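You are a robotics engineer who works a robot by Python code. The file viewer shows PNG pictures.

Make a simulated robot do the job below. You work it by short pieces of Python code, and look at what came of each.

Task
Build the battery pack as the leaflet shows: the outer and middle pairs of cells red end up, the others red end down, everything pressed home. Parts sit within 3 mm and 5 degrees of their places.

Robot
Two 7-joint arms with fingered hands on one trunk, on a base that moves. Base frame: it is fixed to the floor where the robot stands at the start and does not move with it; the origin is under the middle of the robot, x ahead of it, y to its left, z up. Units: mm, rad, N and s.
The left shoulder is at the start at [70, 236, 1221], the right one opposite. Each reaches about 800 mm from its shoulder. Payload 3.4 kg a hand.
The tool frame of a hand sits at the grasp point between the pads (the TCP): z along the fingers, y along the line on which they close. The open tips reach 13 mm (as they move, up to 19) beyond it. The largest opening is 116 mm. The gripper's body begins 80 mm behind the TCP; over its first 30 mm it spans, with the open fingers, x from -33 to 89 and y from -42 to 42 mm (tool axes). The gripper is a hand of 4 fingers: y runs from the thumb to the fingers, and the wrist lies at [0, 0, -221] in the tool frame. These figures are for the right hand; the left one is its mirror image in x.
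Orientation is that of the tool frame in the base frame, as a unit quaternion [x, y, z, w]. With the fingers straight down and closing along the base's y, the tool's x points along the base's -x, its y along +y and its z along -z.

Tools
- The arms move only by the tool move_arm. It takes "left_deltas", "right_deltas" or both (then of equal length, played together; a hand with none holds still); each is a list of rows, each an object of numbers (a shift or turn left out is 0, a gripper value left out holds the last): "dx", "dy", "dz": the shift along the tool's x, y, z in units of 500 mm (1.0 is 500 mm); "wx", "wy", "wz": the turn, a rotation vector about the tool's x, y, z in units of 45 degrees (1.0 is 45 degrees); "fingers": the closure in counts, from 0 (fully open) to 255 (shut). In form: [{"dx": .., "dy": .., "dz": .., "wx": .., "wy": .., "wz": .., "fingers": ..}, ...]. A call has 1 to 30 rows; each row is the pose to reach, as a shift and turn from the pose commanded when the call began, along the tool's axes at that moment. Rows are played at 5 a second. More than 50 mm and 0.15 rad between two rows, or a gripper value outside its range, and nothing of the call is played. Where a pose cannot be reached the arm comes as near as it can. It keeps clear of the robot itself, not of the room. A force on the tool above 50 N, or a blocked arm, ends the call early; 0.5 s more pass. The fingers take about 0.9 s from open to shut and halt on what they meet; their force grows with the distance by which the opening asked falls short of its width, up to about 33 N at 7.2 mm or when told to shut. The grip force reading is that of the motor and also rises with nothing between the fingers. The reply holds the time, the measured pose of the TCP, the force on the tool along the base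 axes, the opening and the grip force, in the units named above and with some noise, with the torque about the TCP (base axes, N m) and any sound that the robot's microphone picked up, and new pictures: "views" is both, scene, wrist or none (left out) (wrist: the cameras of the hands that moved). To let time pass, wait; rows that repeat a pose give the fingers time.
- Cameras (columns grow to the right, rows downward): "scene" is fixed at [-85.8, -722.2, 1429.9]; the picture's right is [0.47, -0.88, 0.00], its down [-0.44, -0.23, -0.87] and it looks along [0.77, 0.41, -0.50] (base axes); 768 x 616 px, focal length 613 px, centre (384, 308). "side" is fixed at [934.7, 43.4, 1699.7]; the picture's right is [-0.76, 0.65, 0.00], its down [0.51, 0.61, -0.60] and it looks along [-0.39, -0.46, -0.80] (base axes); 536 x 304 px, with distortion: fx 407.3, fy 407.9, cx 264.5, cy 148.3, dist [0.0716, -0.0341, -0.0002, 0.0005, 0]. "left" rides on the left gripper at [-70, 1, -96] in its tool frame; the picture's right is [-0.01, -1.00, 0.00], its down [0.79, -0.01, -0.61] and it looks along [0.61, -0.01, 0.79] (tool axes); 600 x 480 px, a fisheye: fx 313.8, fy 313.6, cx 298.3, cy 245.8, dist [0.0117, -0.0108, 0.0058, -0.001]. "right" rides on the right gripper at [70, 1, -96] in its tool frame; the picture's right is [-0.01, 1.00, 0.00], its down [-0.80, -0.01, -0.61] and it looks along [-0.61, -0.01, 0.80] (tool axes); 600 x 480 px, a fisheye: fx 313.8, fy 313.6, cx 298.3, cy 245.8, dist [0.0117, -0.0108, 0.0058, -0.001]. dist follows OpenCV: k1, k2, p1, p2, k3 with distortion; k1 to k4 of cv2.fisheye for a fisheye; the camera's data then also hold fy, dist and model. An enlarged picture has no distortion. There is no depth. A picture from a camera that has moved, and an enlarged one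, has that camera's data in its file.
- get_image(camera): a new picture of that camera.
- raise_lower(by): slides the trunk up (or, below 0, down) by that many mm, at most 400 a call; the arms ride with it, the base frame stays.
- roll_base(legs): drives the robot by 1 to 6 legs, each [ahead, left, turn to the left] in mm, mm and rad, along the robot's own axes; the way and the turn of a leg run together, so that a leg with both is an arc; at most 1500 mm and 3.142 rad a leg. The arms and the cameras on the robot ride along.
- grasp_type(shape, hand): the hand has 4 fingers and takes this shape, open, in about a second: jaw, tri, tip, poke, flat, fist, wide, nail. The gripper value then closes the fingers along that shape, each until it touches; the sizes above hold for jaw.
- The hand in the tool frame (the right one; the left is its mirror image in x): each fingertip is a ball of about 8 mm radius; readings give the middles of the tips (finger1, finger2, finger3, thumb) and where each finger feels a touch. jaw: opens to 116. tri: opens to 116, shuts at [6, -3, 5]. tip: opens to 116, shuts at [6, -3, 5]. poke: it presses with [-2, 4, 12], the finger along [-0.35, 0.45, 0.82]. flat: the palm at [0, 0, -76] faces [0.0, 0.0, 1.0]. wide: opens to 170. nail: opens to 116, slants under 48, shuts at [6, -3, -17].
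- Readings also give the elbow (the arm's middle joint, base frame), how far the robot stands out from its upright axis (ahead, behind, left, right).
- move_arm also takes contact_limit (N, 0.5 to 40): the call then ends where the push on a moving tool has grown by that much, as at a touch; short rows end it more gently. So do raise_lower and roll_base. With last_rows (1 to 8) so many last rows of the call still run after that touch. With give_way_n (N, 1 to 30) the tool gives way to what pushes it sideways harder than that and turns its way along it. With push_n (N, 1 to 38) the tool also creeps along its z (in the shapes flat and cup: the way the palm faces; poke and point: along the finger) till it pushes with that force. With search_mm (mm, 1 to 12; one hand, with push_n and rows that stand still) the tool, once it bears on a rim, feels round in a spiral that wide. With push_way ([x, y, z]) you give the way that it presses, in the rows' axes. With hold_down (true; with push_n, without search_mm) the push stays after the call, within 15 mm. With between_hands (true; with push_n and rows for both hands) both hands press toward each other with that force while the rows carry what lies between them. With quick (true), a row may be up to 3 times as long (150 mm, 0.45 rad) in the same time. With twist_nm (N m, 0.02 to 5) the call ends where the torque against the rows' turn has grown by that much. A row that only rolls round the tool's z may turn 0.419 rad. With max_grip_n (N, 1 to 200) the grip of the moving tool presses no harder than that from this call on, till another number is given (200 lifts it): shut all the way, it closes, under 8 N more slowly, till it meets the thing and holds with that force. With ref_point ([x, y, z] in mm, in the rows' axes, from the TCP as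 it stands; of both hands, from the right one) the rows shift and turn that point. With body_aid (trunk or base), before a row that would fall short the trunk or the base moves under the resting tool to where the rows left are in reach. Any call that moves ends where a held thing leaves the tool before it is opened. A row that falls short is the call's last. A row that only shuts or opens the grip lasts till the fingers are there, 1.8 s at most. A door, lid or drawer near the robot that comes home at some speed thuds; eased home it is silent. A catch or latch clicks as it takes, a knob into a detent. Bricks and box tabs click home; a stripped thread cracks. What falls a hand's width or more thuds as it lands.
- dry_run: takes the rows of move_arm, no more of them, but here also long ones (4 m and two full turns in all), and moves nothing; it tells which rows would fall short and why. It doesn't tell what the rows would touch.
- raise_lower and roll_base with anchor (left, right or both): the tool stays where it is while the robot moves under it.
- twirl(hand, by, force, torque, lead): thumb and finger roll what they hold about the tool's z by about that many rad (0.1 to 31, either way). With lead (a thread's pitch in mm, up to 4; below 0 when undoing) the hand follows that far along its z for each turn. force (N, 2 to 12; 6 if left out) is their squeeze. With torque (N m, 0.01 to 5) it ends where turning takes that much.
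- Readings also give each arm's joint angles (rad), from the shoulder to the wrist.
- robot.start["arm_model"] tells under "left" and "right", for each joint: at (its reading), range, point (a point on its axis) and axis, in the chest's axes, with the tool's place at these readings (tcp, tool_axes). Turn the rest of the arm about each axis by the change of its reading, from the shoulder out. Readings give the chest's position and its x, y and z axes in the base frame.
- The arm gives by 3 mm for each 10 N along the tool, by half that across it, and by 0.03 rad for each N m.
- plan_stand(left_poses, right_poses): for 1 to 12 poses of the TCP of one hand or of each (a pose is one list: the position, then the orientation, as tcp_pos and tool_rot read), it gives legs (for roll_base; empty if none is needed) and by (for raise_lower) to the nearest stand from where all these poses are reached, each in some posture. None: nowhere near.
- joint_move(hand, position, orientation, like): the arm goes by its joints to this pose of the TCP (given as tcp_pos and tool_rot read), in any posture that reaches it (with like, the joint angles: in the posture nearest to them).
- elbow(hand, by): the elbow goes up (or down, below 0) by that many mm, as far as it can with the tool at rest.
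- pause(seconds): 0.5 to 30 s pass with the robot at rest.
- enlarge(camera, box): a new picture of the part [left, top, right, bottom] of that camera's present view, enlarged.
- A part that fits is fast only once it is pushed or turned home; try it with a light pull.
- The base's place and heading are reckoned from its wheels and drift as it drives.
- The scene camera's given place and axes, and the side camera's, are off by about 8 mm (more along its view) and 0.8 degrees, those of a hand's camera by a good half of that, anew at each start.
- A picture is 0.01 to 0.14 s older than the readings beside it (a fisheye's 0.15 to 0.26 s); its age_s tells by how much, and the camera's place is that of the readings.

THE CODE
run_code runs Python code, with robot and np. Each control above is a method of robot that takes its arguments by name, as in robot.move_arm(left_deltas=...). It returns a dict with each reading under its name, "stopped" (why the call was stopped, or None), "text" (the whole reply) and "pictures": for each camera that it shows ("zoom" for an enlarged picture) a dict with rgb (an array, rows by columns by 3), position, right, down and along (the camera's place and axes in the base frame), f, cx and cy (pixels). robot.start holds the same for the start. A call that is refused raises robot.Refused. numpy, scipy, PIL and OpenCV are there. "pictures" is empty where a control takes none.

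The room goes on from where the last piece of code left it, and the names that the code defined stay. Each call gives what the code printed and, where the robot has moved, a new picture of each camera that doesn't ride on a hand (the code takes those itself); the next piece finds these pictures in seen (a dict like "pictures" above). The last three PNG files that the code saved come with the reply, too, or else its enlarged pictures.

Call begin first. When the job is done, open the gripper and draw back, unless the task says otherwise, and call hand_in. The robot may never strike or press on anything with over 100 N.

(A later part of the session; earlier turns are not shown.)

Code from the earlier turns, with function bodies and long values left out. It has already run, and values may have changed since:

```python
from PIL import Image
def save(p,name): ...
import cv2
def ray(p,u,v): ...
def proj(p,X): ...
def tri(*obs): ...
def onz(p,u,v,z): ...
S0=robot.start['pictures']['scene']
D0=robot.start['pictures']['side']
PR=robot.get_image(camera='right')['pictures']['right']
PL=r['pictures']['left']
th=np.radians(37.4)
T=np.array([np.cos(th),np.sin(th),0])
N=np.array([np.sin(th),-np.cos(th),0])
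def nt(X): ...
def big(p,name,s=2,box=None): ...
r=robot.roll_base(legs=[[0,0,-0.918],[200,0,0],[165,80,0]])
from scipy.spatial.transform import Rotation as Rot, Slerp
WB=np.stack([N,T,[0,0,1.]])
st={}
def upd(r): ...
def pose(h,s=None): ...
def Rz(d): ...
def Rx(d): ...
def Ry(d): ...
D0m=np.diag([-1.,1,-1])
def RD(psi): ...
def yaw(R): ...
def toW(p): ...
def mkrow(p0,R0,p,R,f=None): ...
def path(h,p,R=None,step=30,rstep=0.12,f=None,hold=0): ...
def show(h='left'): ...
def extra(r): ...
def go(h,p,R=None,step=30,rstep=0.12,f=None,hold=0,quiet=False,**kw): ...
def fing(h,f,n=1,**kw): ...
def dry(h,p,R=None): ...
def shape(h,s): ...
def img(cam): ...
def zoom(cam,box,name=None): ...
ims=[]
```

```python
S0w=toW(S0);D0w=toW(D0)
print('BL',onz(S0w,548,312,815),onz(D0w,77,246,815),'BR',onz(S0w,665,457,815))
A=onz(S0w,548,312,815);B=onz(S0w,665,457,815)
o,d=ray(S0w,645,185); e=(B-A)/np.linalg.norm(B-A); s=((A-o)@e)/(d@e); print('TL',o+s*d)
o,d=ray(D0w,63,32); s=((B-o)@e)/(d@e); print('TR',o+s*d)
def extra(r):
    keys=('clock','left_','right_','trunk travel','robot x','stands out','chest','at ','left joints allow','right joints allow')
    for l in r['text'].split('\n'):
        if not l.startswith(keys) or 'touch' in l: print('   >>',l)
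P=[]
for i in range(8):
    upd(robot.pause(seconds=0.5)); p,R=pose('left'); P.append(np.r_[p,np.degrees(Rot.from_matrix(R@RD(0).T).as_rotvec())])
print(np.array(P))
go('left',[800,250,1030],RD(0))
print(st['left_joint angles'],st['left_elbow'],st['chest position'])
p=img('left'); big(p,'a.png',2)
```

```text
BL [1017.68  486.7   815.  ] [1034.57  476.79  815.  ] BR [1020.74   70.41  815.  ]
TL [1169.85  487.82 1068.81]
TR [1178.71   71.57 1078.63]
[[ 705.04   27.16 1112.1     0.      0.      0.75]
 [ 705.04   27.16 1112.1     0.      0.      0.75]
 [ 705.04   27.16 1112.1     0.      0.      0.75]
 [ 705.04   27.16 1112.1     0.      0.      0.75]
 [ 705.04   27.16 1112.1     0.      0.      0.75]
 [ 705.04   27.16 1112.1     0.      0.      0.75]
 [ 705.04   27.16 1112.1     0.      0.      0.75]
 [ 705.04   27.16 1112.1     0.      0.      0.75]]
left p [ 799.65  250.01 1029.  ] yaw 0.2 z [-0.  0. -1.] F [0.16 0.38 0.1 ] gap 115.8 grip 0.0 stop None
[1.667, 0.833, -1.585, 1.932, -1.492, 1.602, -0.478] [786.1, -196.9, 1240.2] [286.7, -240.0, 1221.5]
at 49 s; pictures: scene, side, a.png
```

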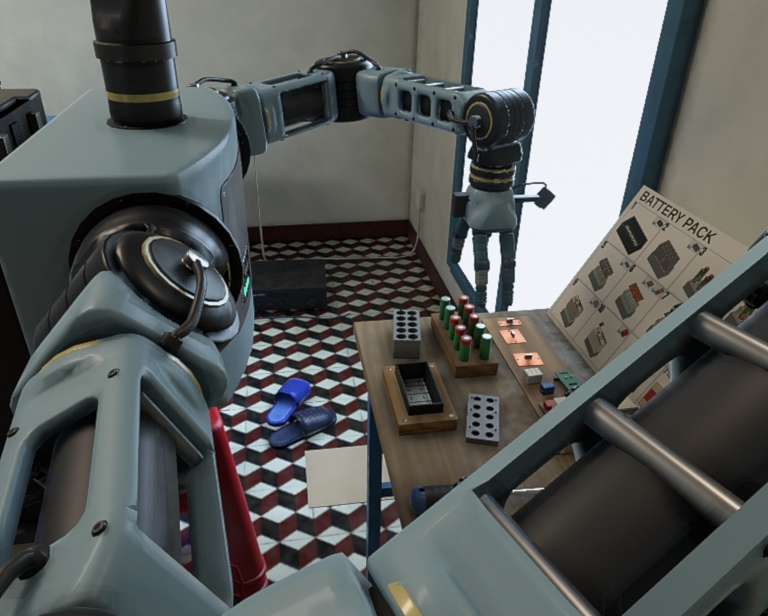

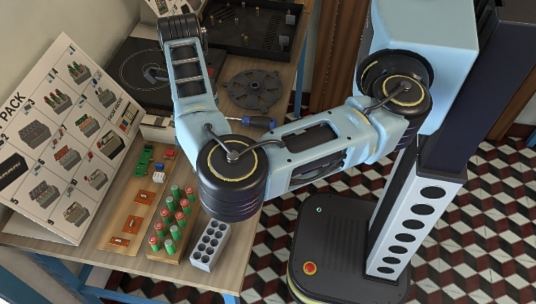

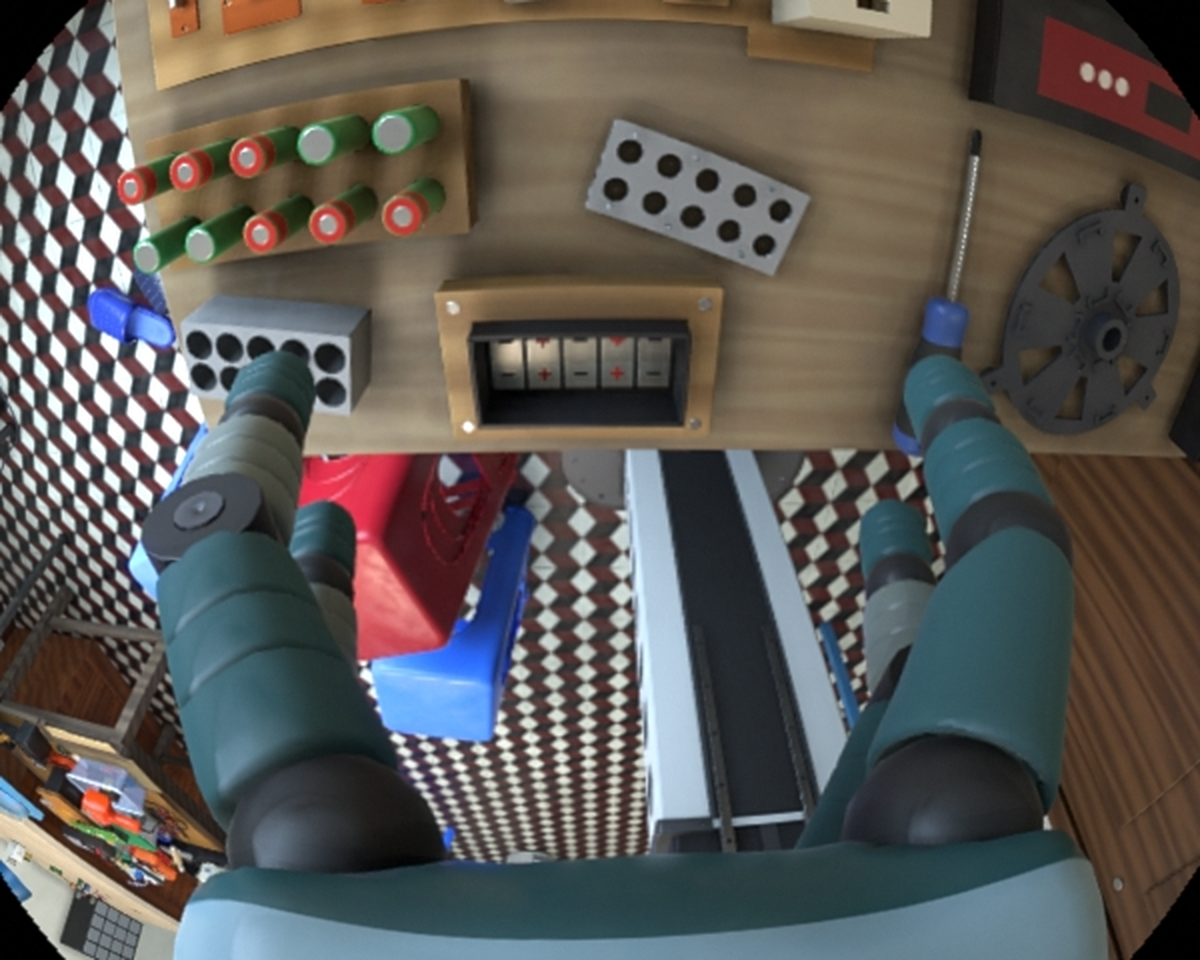

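```python
CAL={'left':np.zeros(6),'right':np.zeros(6)}   # rotvec(rad), shift(mm) in tool frame about the nominal camera place
FIX={'scene':np.zeros(6),'side':np.zeros(6)}
def cal(p,c=None):
    q=dict(p); cam=p['cam']
    if cam in CAL:
        c=CAL[cam] if c is None else c
        Rt=p['Rt']; Rc=Rt@Rot.from_rotvec(c[:3]).as_matrix()@Rt.T; dp=Rt@c[3:]
    else:
        c=FIX[cam] if c is None else c
        Rc=Rot.from_rotvec(c[:3]).as_matrix(); dp=c[3:]
    for k in('right','down','along'): q[k]=Rc@p[k+'0']
    q['position']=p['position0']+dp
    return q
def tag(p,cam):
    p['cam']=cam
    M=np.stack([p['right'],p['down'],p['along']],1); U,_,Vt=np.linalg.svd(M); M=U@Vt
    p['right'],p['down'],p['along']=M.T
    for k in('position','right','down','along'): p[k+'0']=p[k].copy()
    if cam in CAL: p['pt'],p['Rt']=pose(cam)
    return cal(p)
def img(cam):
    return tag(toW(robot.get_image(camera=cam)['pictures'][cam]),cam)
def zoom(cam,box,name=None):
    p=tag(toW(robot.enlarge(camera=cam,box=[float(b) for b in box])['pictures']['zoom']),cam)
    if name: save(p,name)
    return p
def shot(cam,X,half,name=None,full=None):
    full=full or img(cam)
    u,v=proj(full,X)[0]; h=full['f']*half/np.linalg.norm(np.array(X)-full['position'])
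    H,Wd=full['rgb'].shape[:2]
    hx=h*(Wd/H if cam not in CAL else 1)
    box=[max(0,u-hx),max(0,v-h),min(Wd,u+hx),min(H,v+h)]
    return zoom(cam,[round(b) for b in box],name)
def ortho(p,c,half,res=0.2,z=None,rot=0):
    # top-down view: up = +n, left = +t
    z=c[2] if z is None else z
    hn,ht=(half,half) if np.isscalar(half) else half
    nn=np.arange(hn,-hn-1e-6,-res); tt=np.arange(ht,-ht-1e-6,-res)
    NN,TT=np.meshgrid(nn,tt,indexing='ij')
    X=np.stack([NN.ravel(),TT.ravel(),np.zeros(NN.size)],1)@Rz(rot).T+np.array([c[0],c[1],z])
    uv=proj(p,X).astype(np.float32)
    return cv2.remap(p['rgb'],uv[:,0].reshape(NN.shape),uv[:,1].reshape(NN.shape),cv2.INTER_CUBIC)
def tile(ims,cols,name,size=None):
    ims=[i['rgb'] if isinstance(i,dict) else i for i in ims]
    h=max(i.shape[0] for i in ims); w=max(i.shape[1] for i in ims)
    rows=(len(ims)+cols-1)//cols; out=np.zeros((rows*h,cols*w,3),np.uint8)
    for k,i in enumerate(ims): out[k//cols*h:k//cols*h+i.shape[0],k%cols*w:k%cols*w+i.shape[1]]=i
    im=Image.fromarray(out)
    if size: im=im.resize((int(im.width*size),int(im.height*size)),Image.LANCZOS)
    im.save(name)
V=[]
def survey(p,R,targets):
    go('left',p,R,step=40,rstep=0.14); upd(robot.pause(seconds=0.6))
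    f=img('left'); V.append(dict(full=f,z=[shot('left',X,h,full=f) for X,h in targets]))
JIG=[707,247,835];CAP=[797,189,825];RACK=[820,388,885];HOLD=[725,422,857]
survey([745,230,950],RD(0),[(JIG,85),(CAP,70)])
survey([745,240,950],RD(-90),[(JIG,85),(CAP,70)])
survey([745,200,950],RD(90),[(JIG,85),(CAP,70)])
survey([745,220,950],RD(180),[(JIG,85),(CAP,70)])
print({k:v for k,v in V[0]['z'][0].items() if k!='rgb'})
tile([v['z'][0] for v in V],2,'a.png');tile([v['z'][1] for v in V],2,'b.png');tile([v['full'] for v in V],2,'c.png')
```

```text
left p [745.33 228.85 950.6 ] yaw -0.2 z [-0. -0. -1.] F [-0.48 -0.14 -0.2 ] gap 115.8 grip 0.1 stop None
left p [745.49 241.57 949.6 ] yaw -90.3 z [ 0.    0.01 -1.  ] F [0.48 0.14 0.3 ] gap 115.8 grip 0.1 stop None
   >> left hand out of reach, approached as far as the arm can: row 9 (row 9: joint 7 at its end (1 is at the shoulder); short by 1.0 mm and 0.07 rad)
left p [745.22 223.77 950.3 ] yaw -157.1 z [ 0.01  0.   -1.  ] F [-0.05  0.92  0.3 ] gap 115.8 grip 0.1 stop None
   >> left hand out of reach, approached as far as the arm can: row 1 (row 1: joint 7 at its end (1 is at the shoulder); short by 1.0 mm and 0.14 rad)
left p [745.04 224.04 950.2 ] yaw -157.1 z [ 0.01  0.01 -1.  ] F [ 0.14  0.52 -0.4 ] gap 115.8 grip 0.1 stop None
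{'position': array([ 815.51,  231.08, 1046.2 ]), 'right': array([ 0., -1.,  0.]), 'down': array([-0.79, -0.  ,  0.61]), 'along': array([-0.61, -0.01, -0.79]), 'f': 715.1, 'cx': 366.6, 'cy': 459.7, 'age_s': 0.193, 'cam': 'left', 'position0': array([ 815.51,  231.08, 1046.2 ]), 'right0': array([ 0., -1.,  0.]), 'down0': array([-0.79, -0.  ,  0.61]), 'along0': array([-0.61, -0.01, -0.79]), 'pt': array([745.35, 228.71, 950.7 ]), 'Rt': array([[-1.,  0., -0.],
       [ 0.,  1., -0.],
       [ 0., -0., -1.]])}
at 58 s; pictures: scene, side, a.png, b.png, c.png
```

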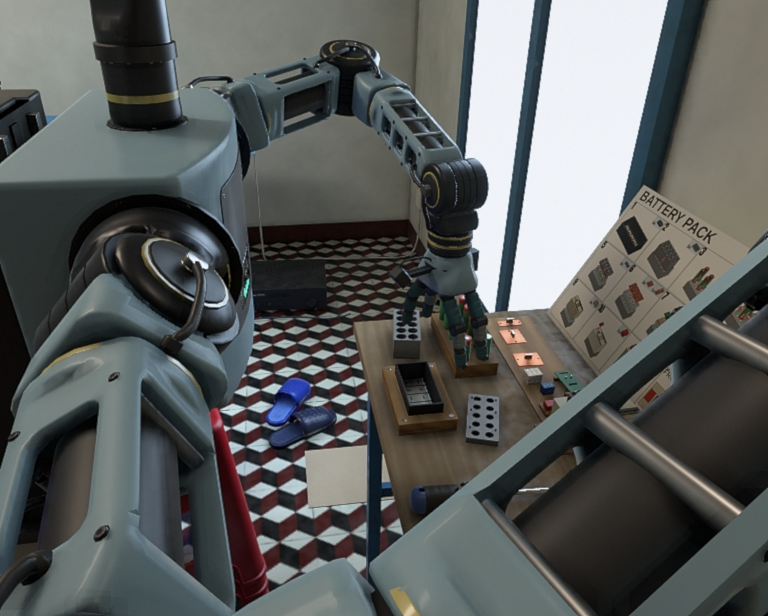

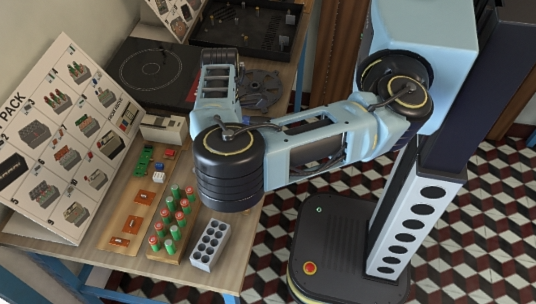

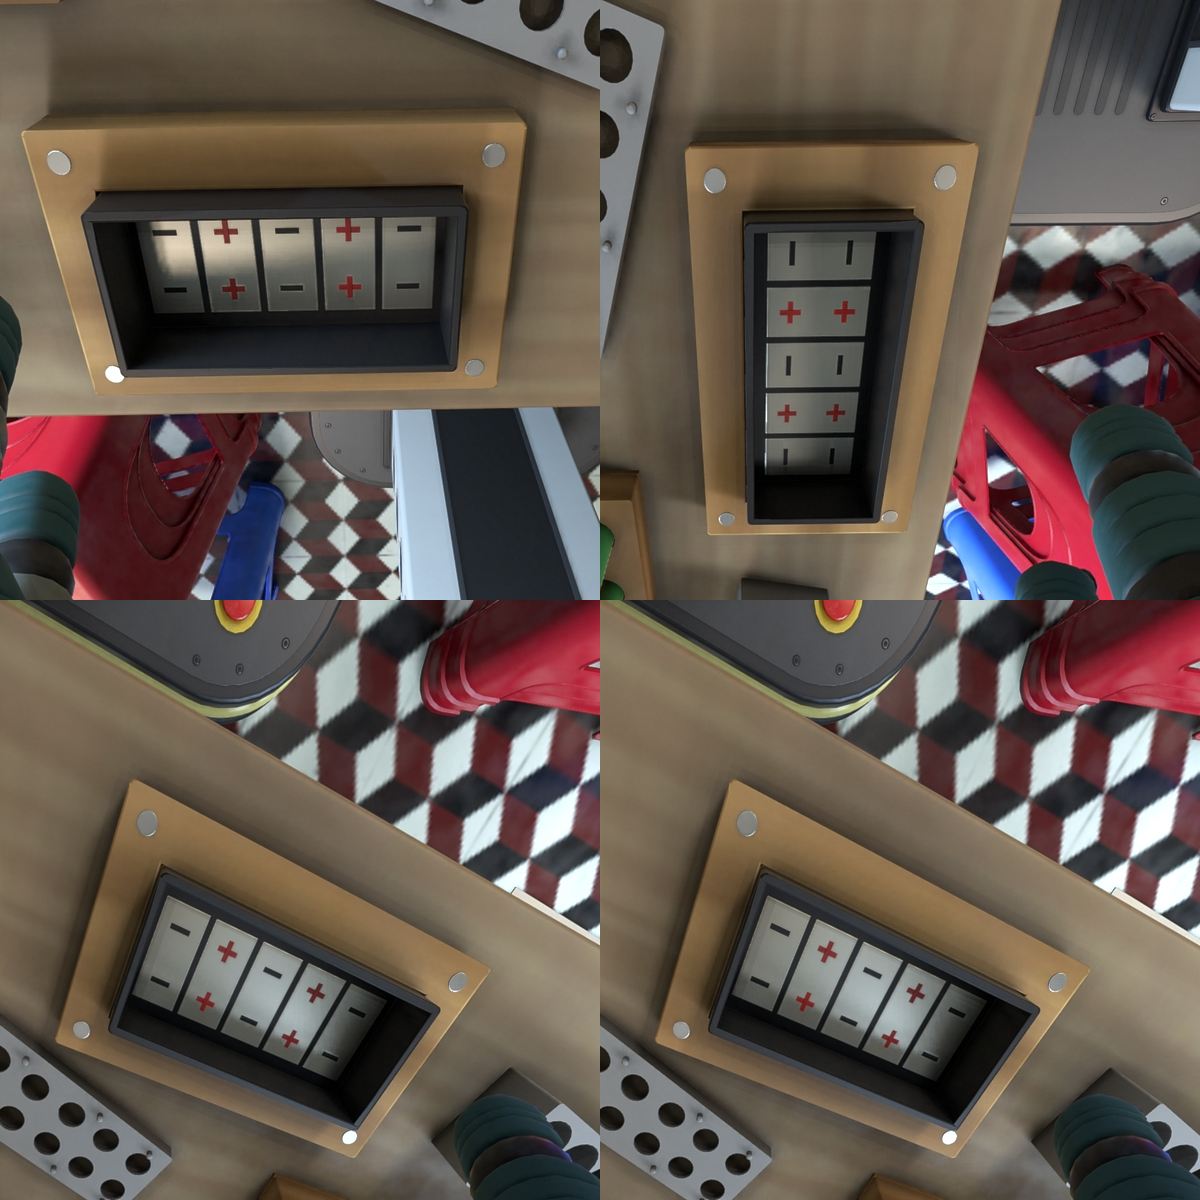

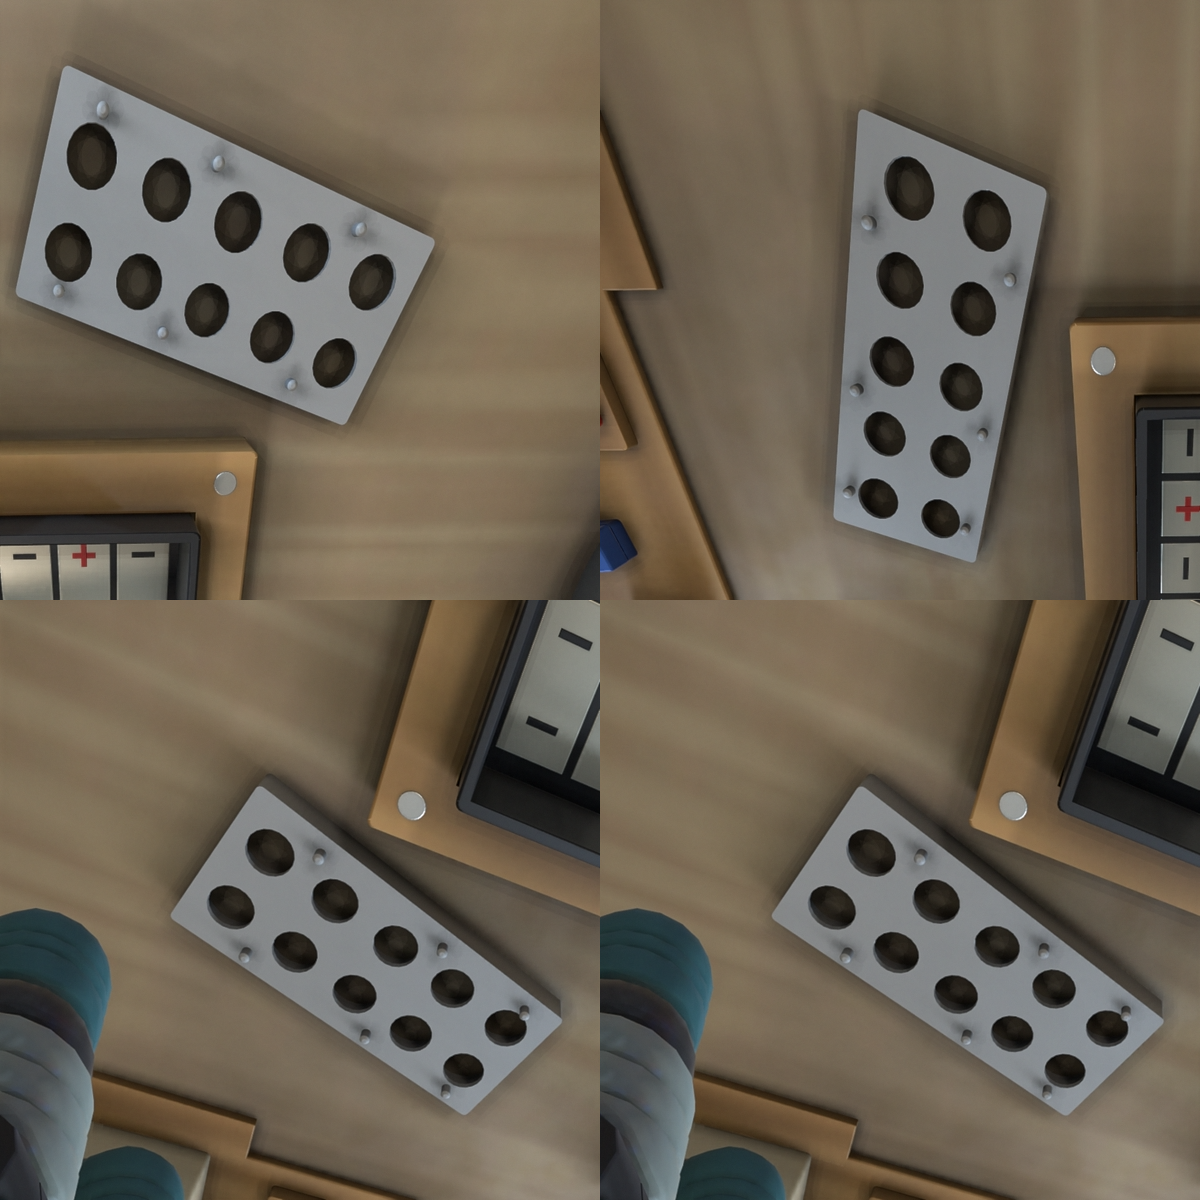

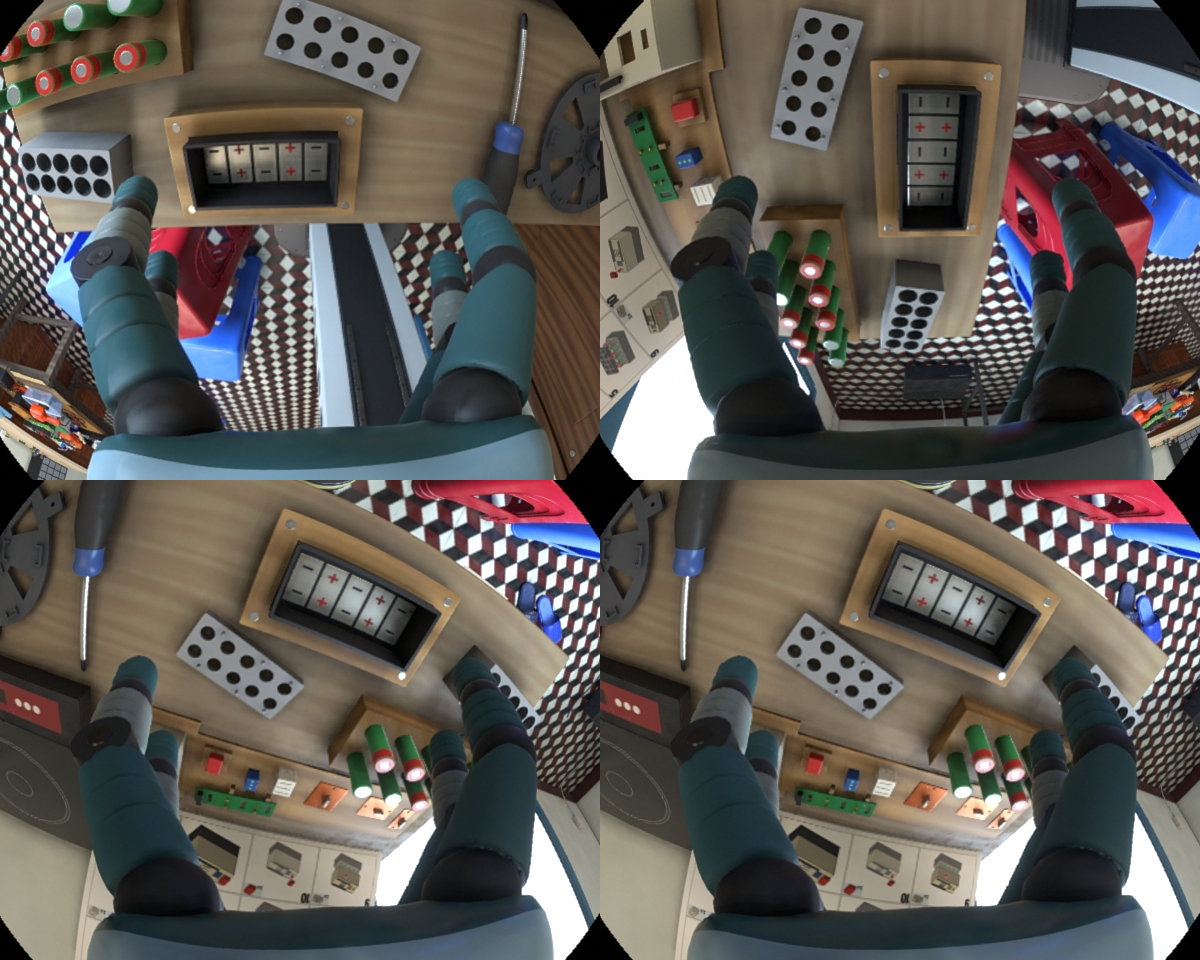

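```python
def cyaw(R,h='left'):
    y=yaw(R)
    if h=='left':
        j7=st['left_joint angles'][6]
    return y
def goy(h,p,R,**kw):
    # go, never passing the left wrist's limit (about -157 = 203 deg)
    p0,R0=pose(h); y0=yaw(R0); y1=yaw(R)
    if h=='left':
        j7=st['left_joint angles'][6]
        if j7>1.5 and y0<0: y0+=360
        if y1<-150: y1+=360
        if abs(y1-y0)>150:
            ym=(y0+y1)/2; k=dict(kw); k['quiet']=True
            go(h,(p0+np.array(p,float))/2,RD(ym),**k)
    return go(h,p,R,**kw)
def survey(p,R,targets):
    goy('left',p,R,step=40,rstep=0.14); upd(robot.pause(seconds=0.6))
    f=img('left'); V.append(dict(full=f,z=[shot('left',X,h,full=f) for X,h in targets]))
tg=[(JIG,85),(CAP,70)]
V.pop()
survey([760,220,950],RD(-45),tg)
survey([770,230,930],RD(0)@Ry(-25),tg)
survey([770,230,950],RD(45),tg)
survey([745,210,950],RD(90),tg)
survey([745,240,930],RD(90)@Ry(-20),tg)
survey([745,230,950],RD(135)@Rx(15),tg)
survey([745,220,950],RD(180),tg)
tile([v['z'][0] for v in V[3:]],4,'a.png',0.6);tile([v['z'][1] for v in V[3:]],4,'b.png',0.6)
goy('left',[800,280,1000],RD(180)@Ry(25)); upd(robot.pause(seconds=0.6))
big(img('left'),'c.png',2)
```

```text
left p [759.93 222.1  949.7 ] yaw -44.6 z [ 0. -0. -1.] F [-1.07 -0.57  1.  ] gap 115.8 grip 0.2 stop None
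left p [770.27 229.04 931.1 ] yaw -0.1 z [ 0.43 -0.   -0.9 ] F [-0.14 -0.02  0.1 ] gap 115.8 grip 0.1 stop None
left p [769.38 229.85 950.3 ] yaw 45.0 z [ 0. -0. -1.] F [ 0.14  0.02 -0.1 ] gap 115.8 grip 0.1 stop None
left p [745.38 210.31 950.2 ] yaw 89.7 z [-0.  0. -1.] F [0.64 0.51 0.3 ] gap 115.8 grip 0.0 stop None
left p [743.63 239.97 928.8 ] yaw 90.1 z [ 0.    0.34 -0.94] F [-0.62  0.35 -0.4 ] gap 115.8 grip 0.1 stop None
left p [745.66 229.61 949.4 ] yaw 134.8 z [ 0.18  0.18 -0.97] F [-0.04 -0.22 -0.8 ] gap 115.8 grip 0.0 stop None
left p [744.8  221.58 951.  ] yaw -179.7 z [ 0.  0. -1.] F [-1.34 -0.11 -0.7 ] gap 115.8 grip 0.0 stop None
left p [ 799.54  279.67 1001.  ] yaw -179.8 z [ 0.42  0.01 -0.91] F [-0.48 -0.14  0.6 ] gap 115.8 grip 0.0 stop None
at 78 s; pictures: scene, side, a.png, b.png, c.png
```

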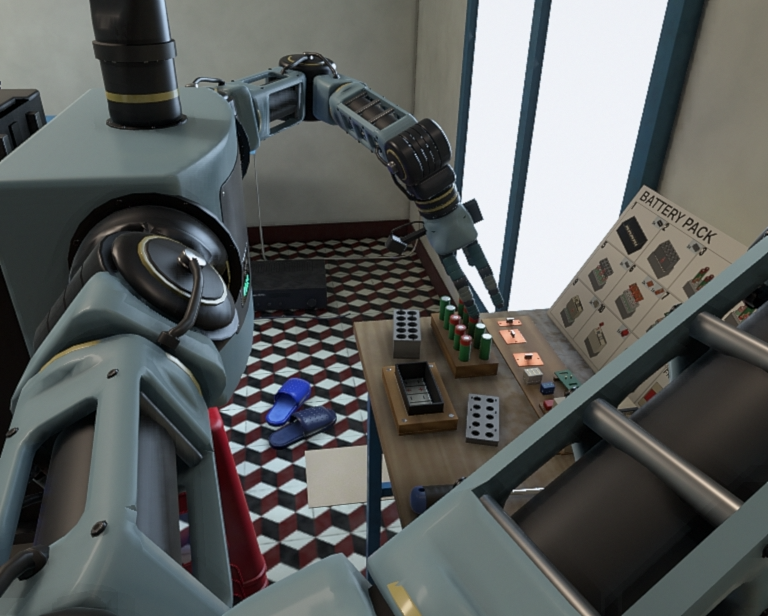

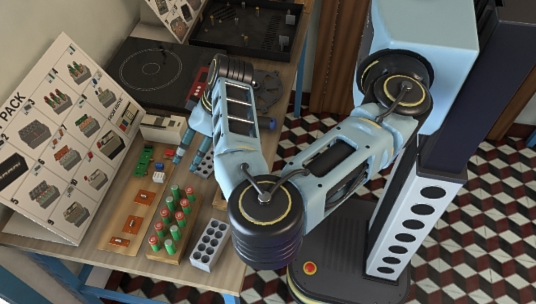

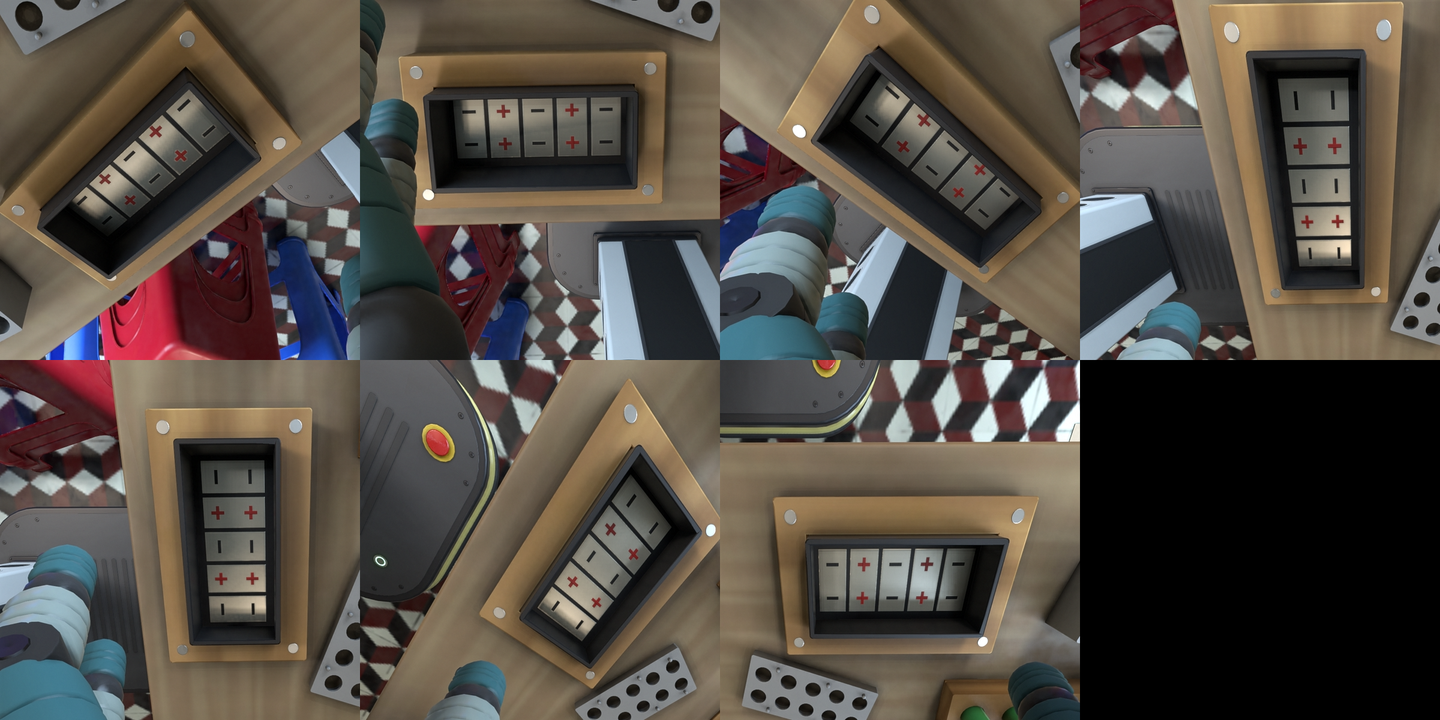

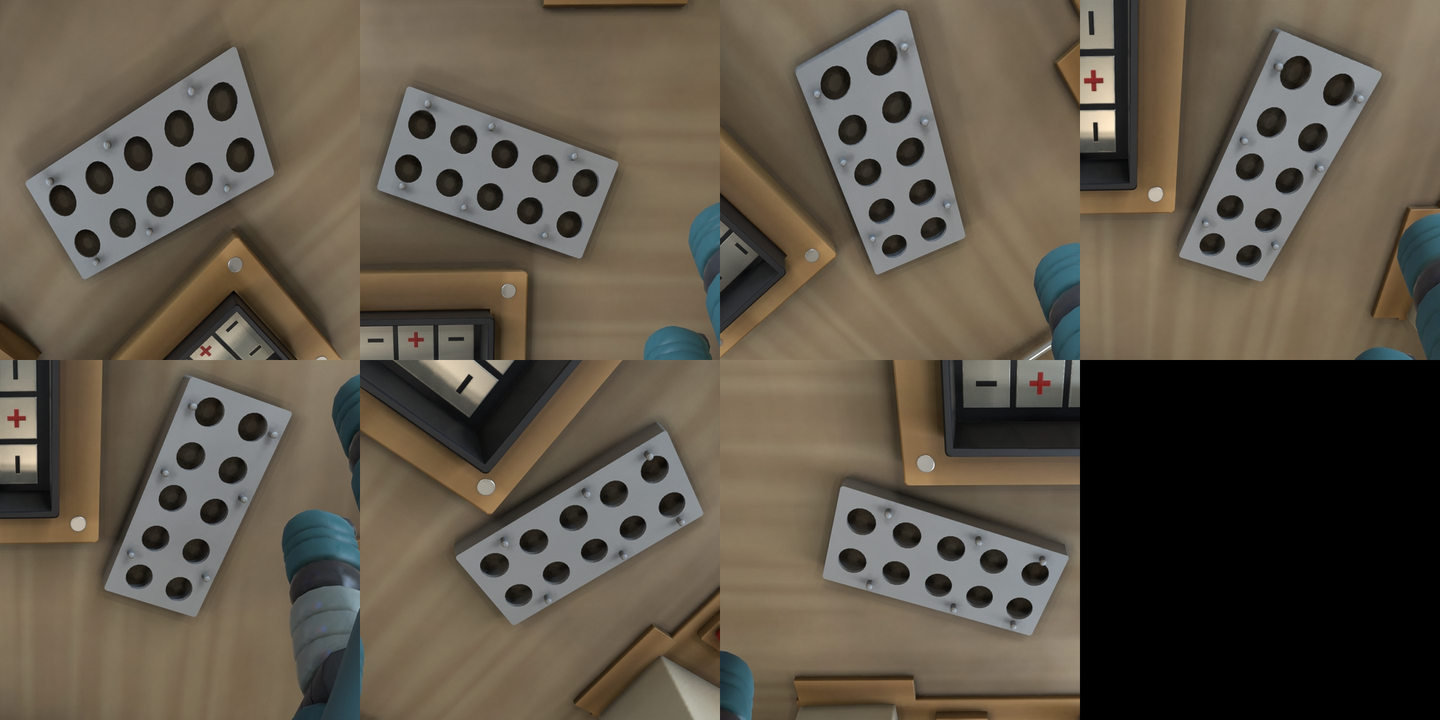

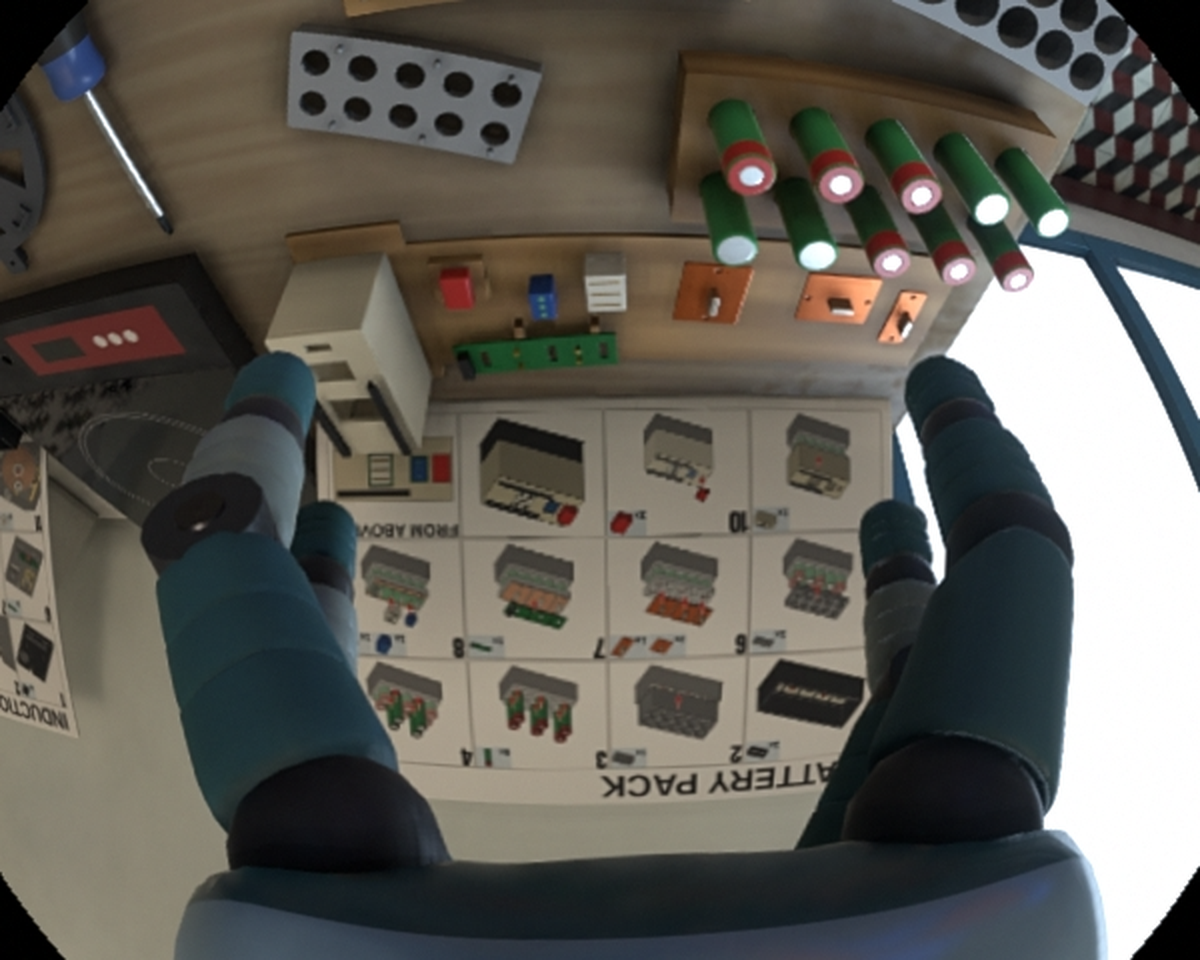

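```python
go('left',[880,280,980],RD(180)@Ry(25)); upd(robot.pause(seconds=0.6))
f=img('left')
BL=np.array([1022,482,815.]);BR=np.array([1022,70,815.]);TL=np.array([1174,482,1073.])
def panel(r,c):
    X=BL+(BR-BL)*(0.03+0.94*(c+0.5)/4)+(TL-BL)*(0.03+0.85*(2.5-r)/3)
    return shot('left',X,55,full=f)['rgb'][::-1,::-1]
tile([panel(0,0),panel(0,1),panel(0,2),panel(0,3)],2,'a.png')
tile([panel(1,0),panel(1,1),panel(1,2),panel(1,3)],2,'b.png')
tile([panel(2,0),panel(2,1),panel(2,2),panel(2,3)],2,'c.png')
```

```text
left p [880.49 280.35 979.8 ] yaw -179.9 z [ 0.42  0.   -0.91] F [-0.03  1.28  0.1 ] gap 115.8 grip 0.1 stop None
at 81 s; pictures: scene, side, a.png, b.png, c.png
```

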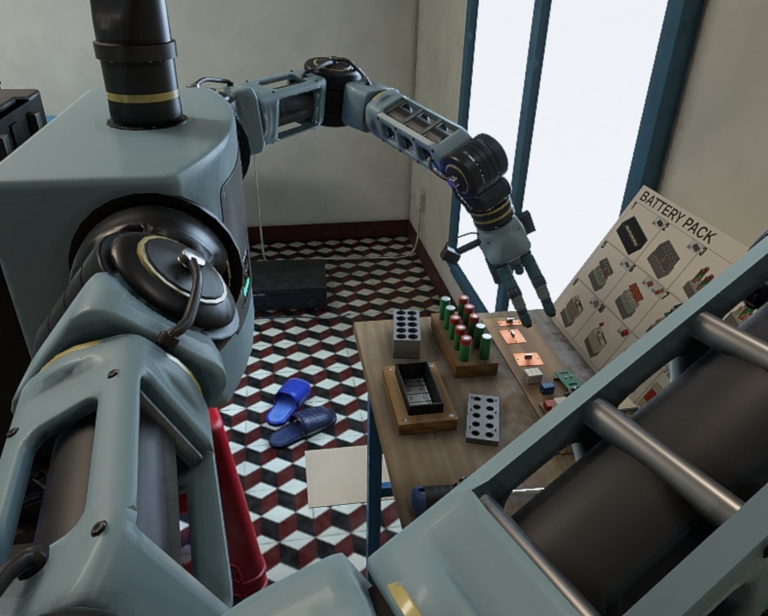

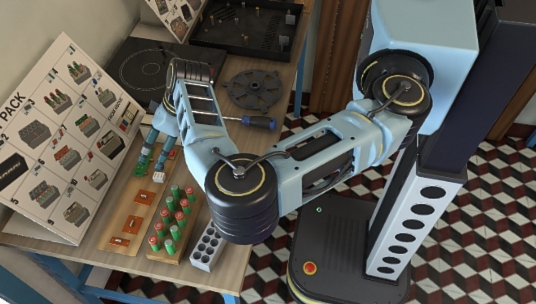

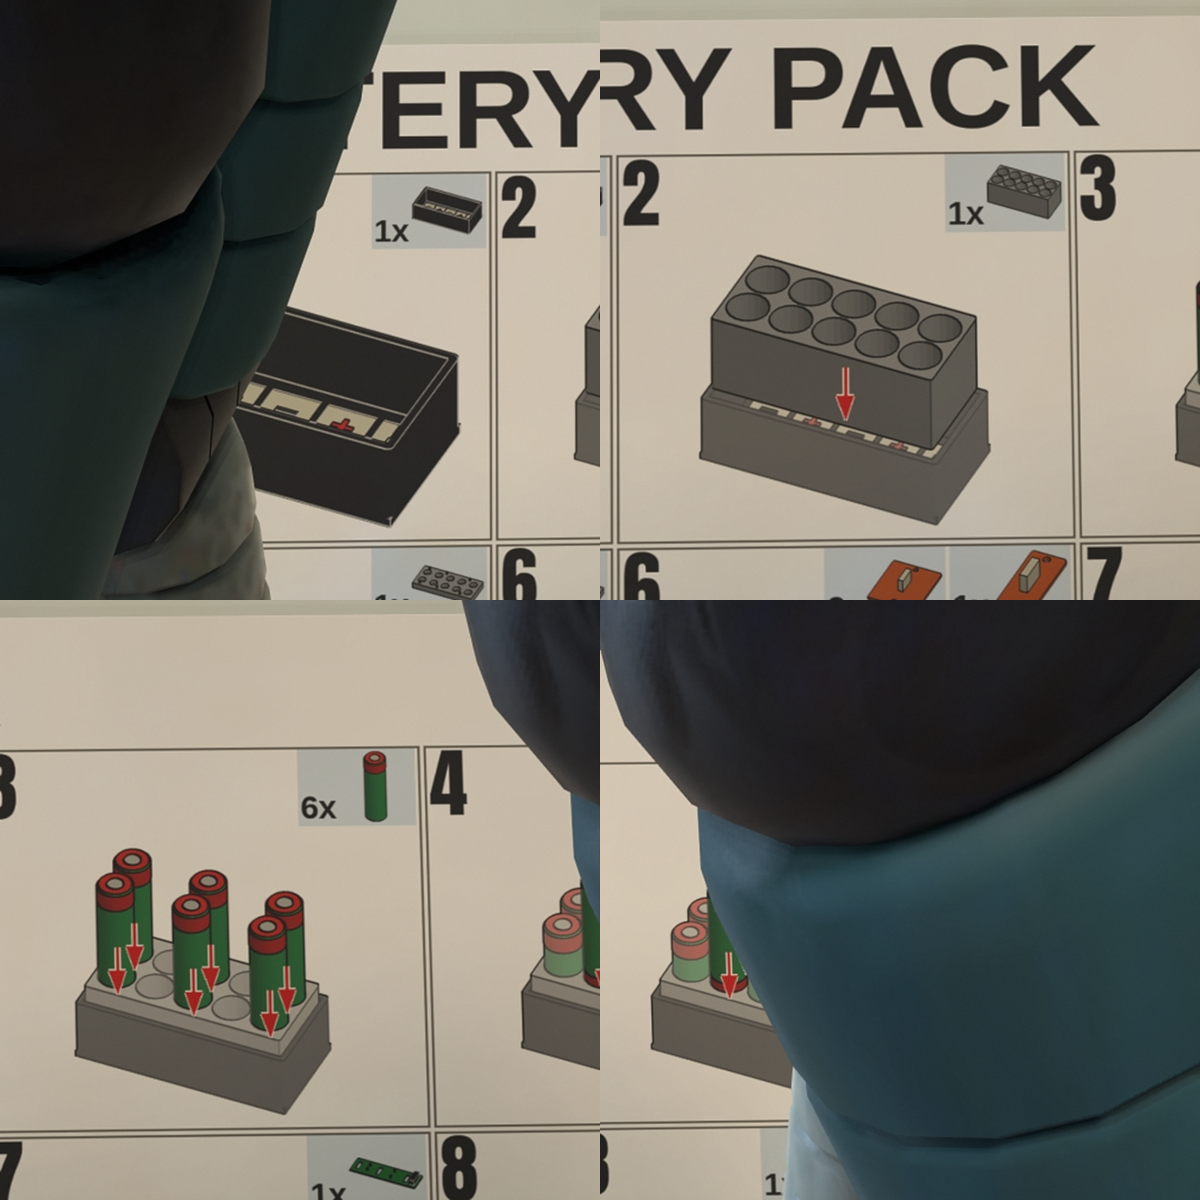

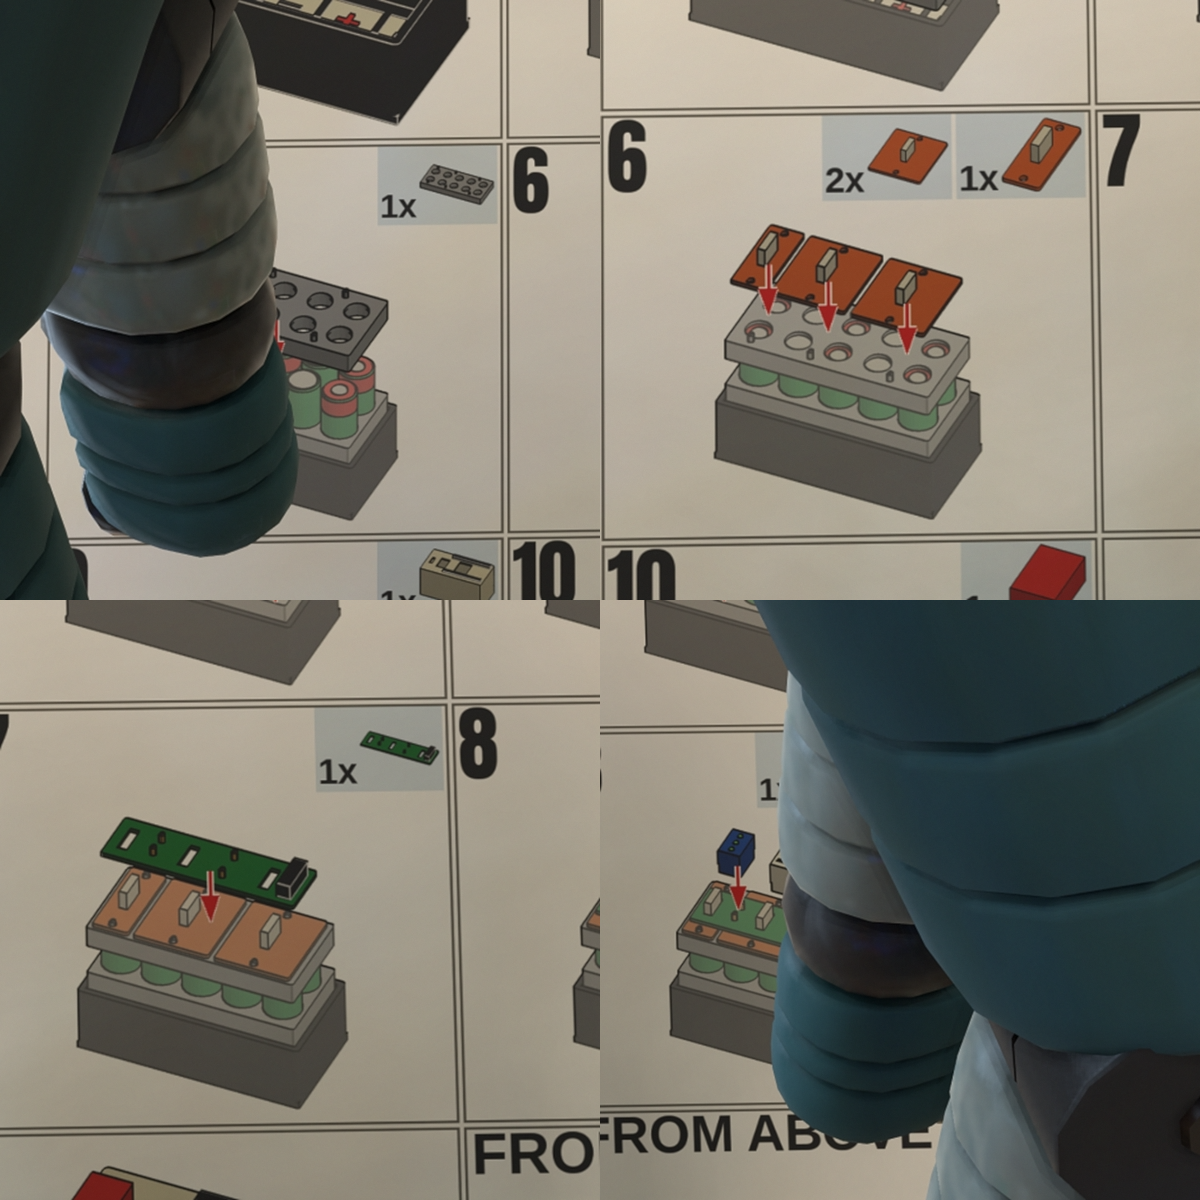

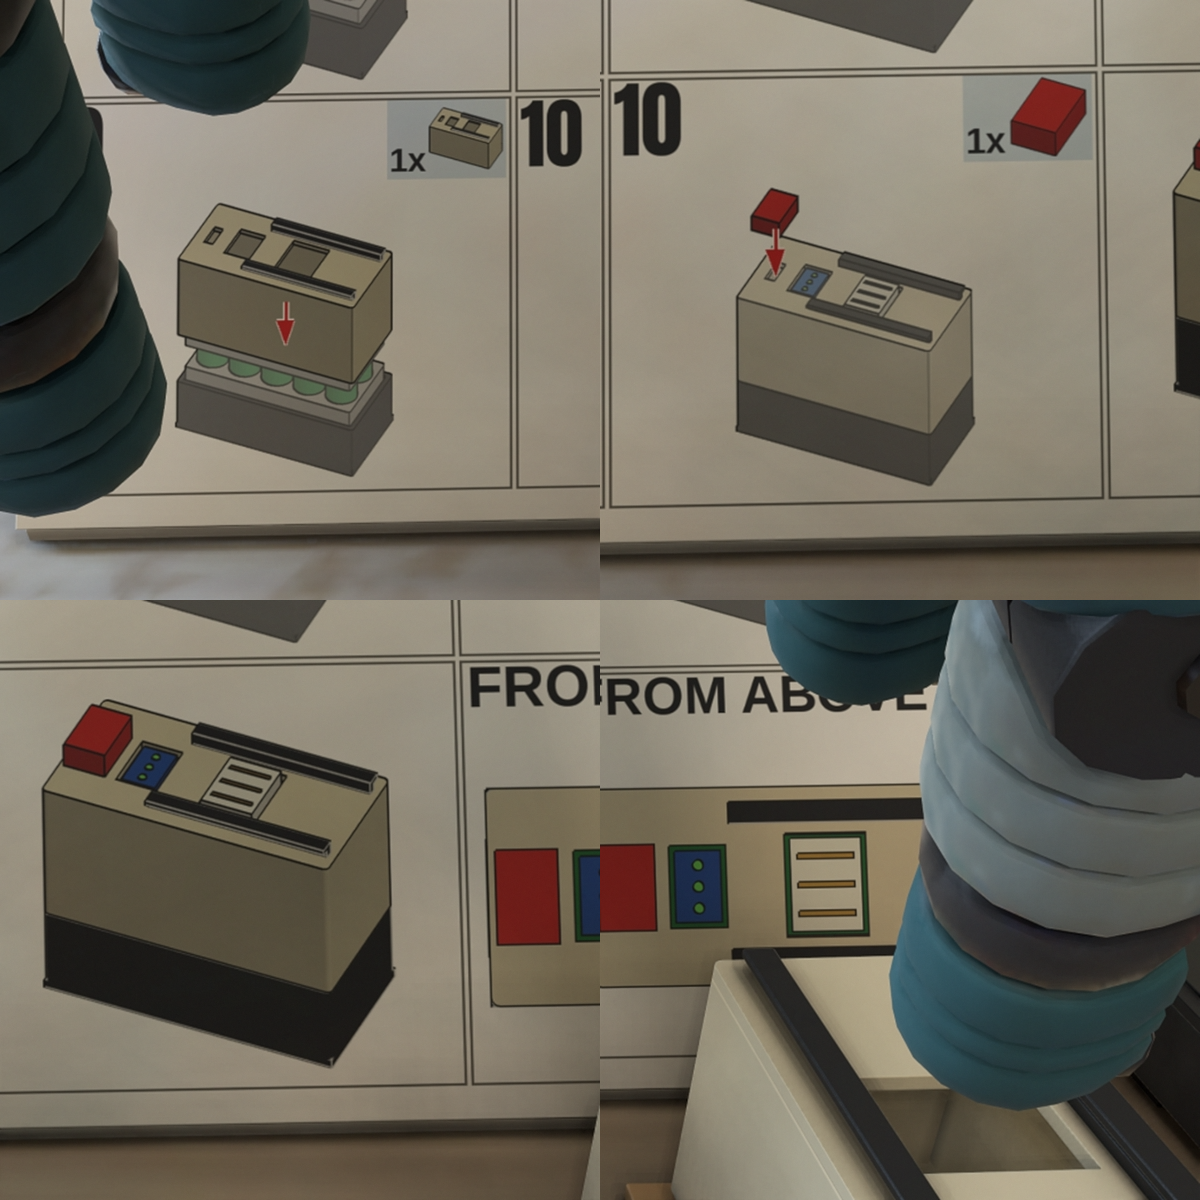

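```python
V2=[]
def survey2(p,R,targets):
    goy('left',p,R,step=40,rstep=0.14); upd(robot.pause(seconds=0.6))
    f=img('left'); V2.append(dict(full=f,z=[shot('left',X,h,full=f) for X,h in targets]))
go('left',[890,160,980],RD(180)@Ry(25)); upd(robot.pause(seconds=0.6)); f=img('left')
p8=panel(1,3); pA=panel(2,3)
go('left',[890,400,980],RD(180)@Ry(25)); upd(robot.pause(seconds=0.6)); f=img('left')
tile([p8,pA,panel(0,0),panel(1,0)],2,'a.png')
tile([ortho(v['z'][1],[797,189,825],70,0.3) for v in V],5,'b.png',0.7)
tile([ortho(v['z'][0],[707,247,838],85,0.35) for v in V],5,'c.png',0.7)
```

```text
left p [888.63 158.95 979.7 ] yaw 179.6 z [ 0.42 -0.01 -0.91] F [ 0.1  0.3 -0.4] gap 115.8 grip 0.1 stop None
left p [890.82 400.22 980.8 ] yaw -179.5 z [ 0.42  0.   -0.91] F [0.36 0.48 1.  ] gap 115.8 grip 0.0 stop None
at 86 s; pictures: scene, side, a.png, b.png, c.png
```

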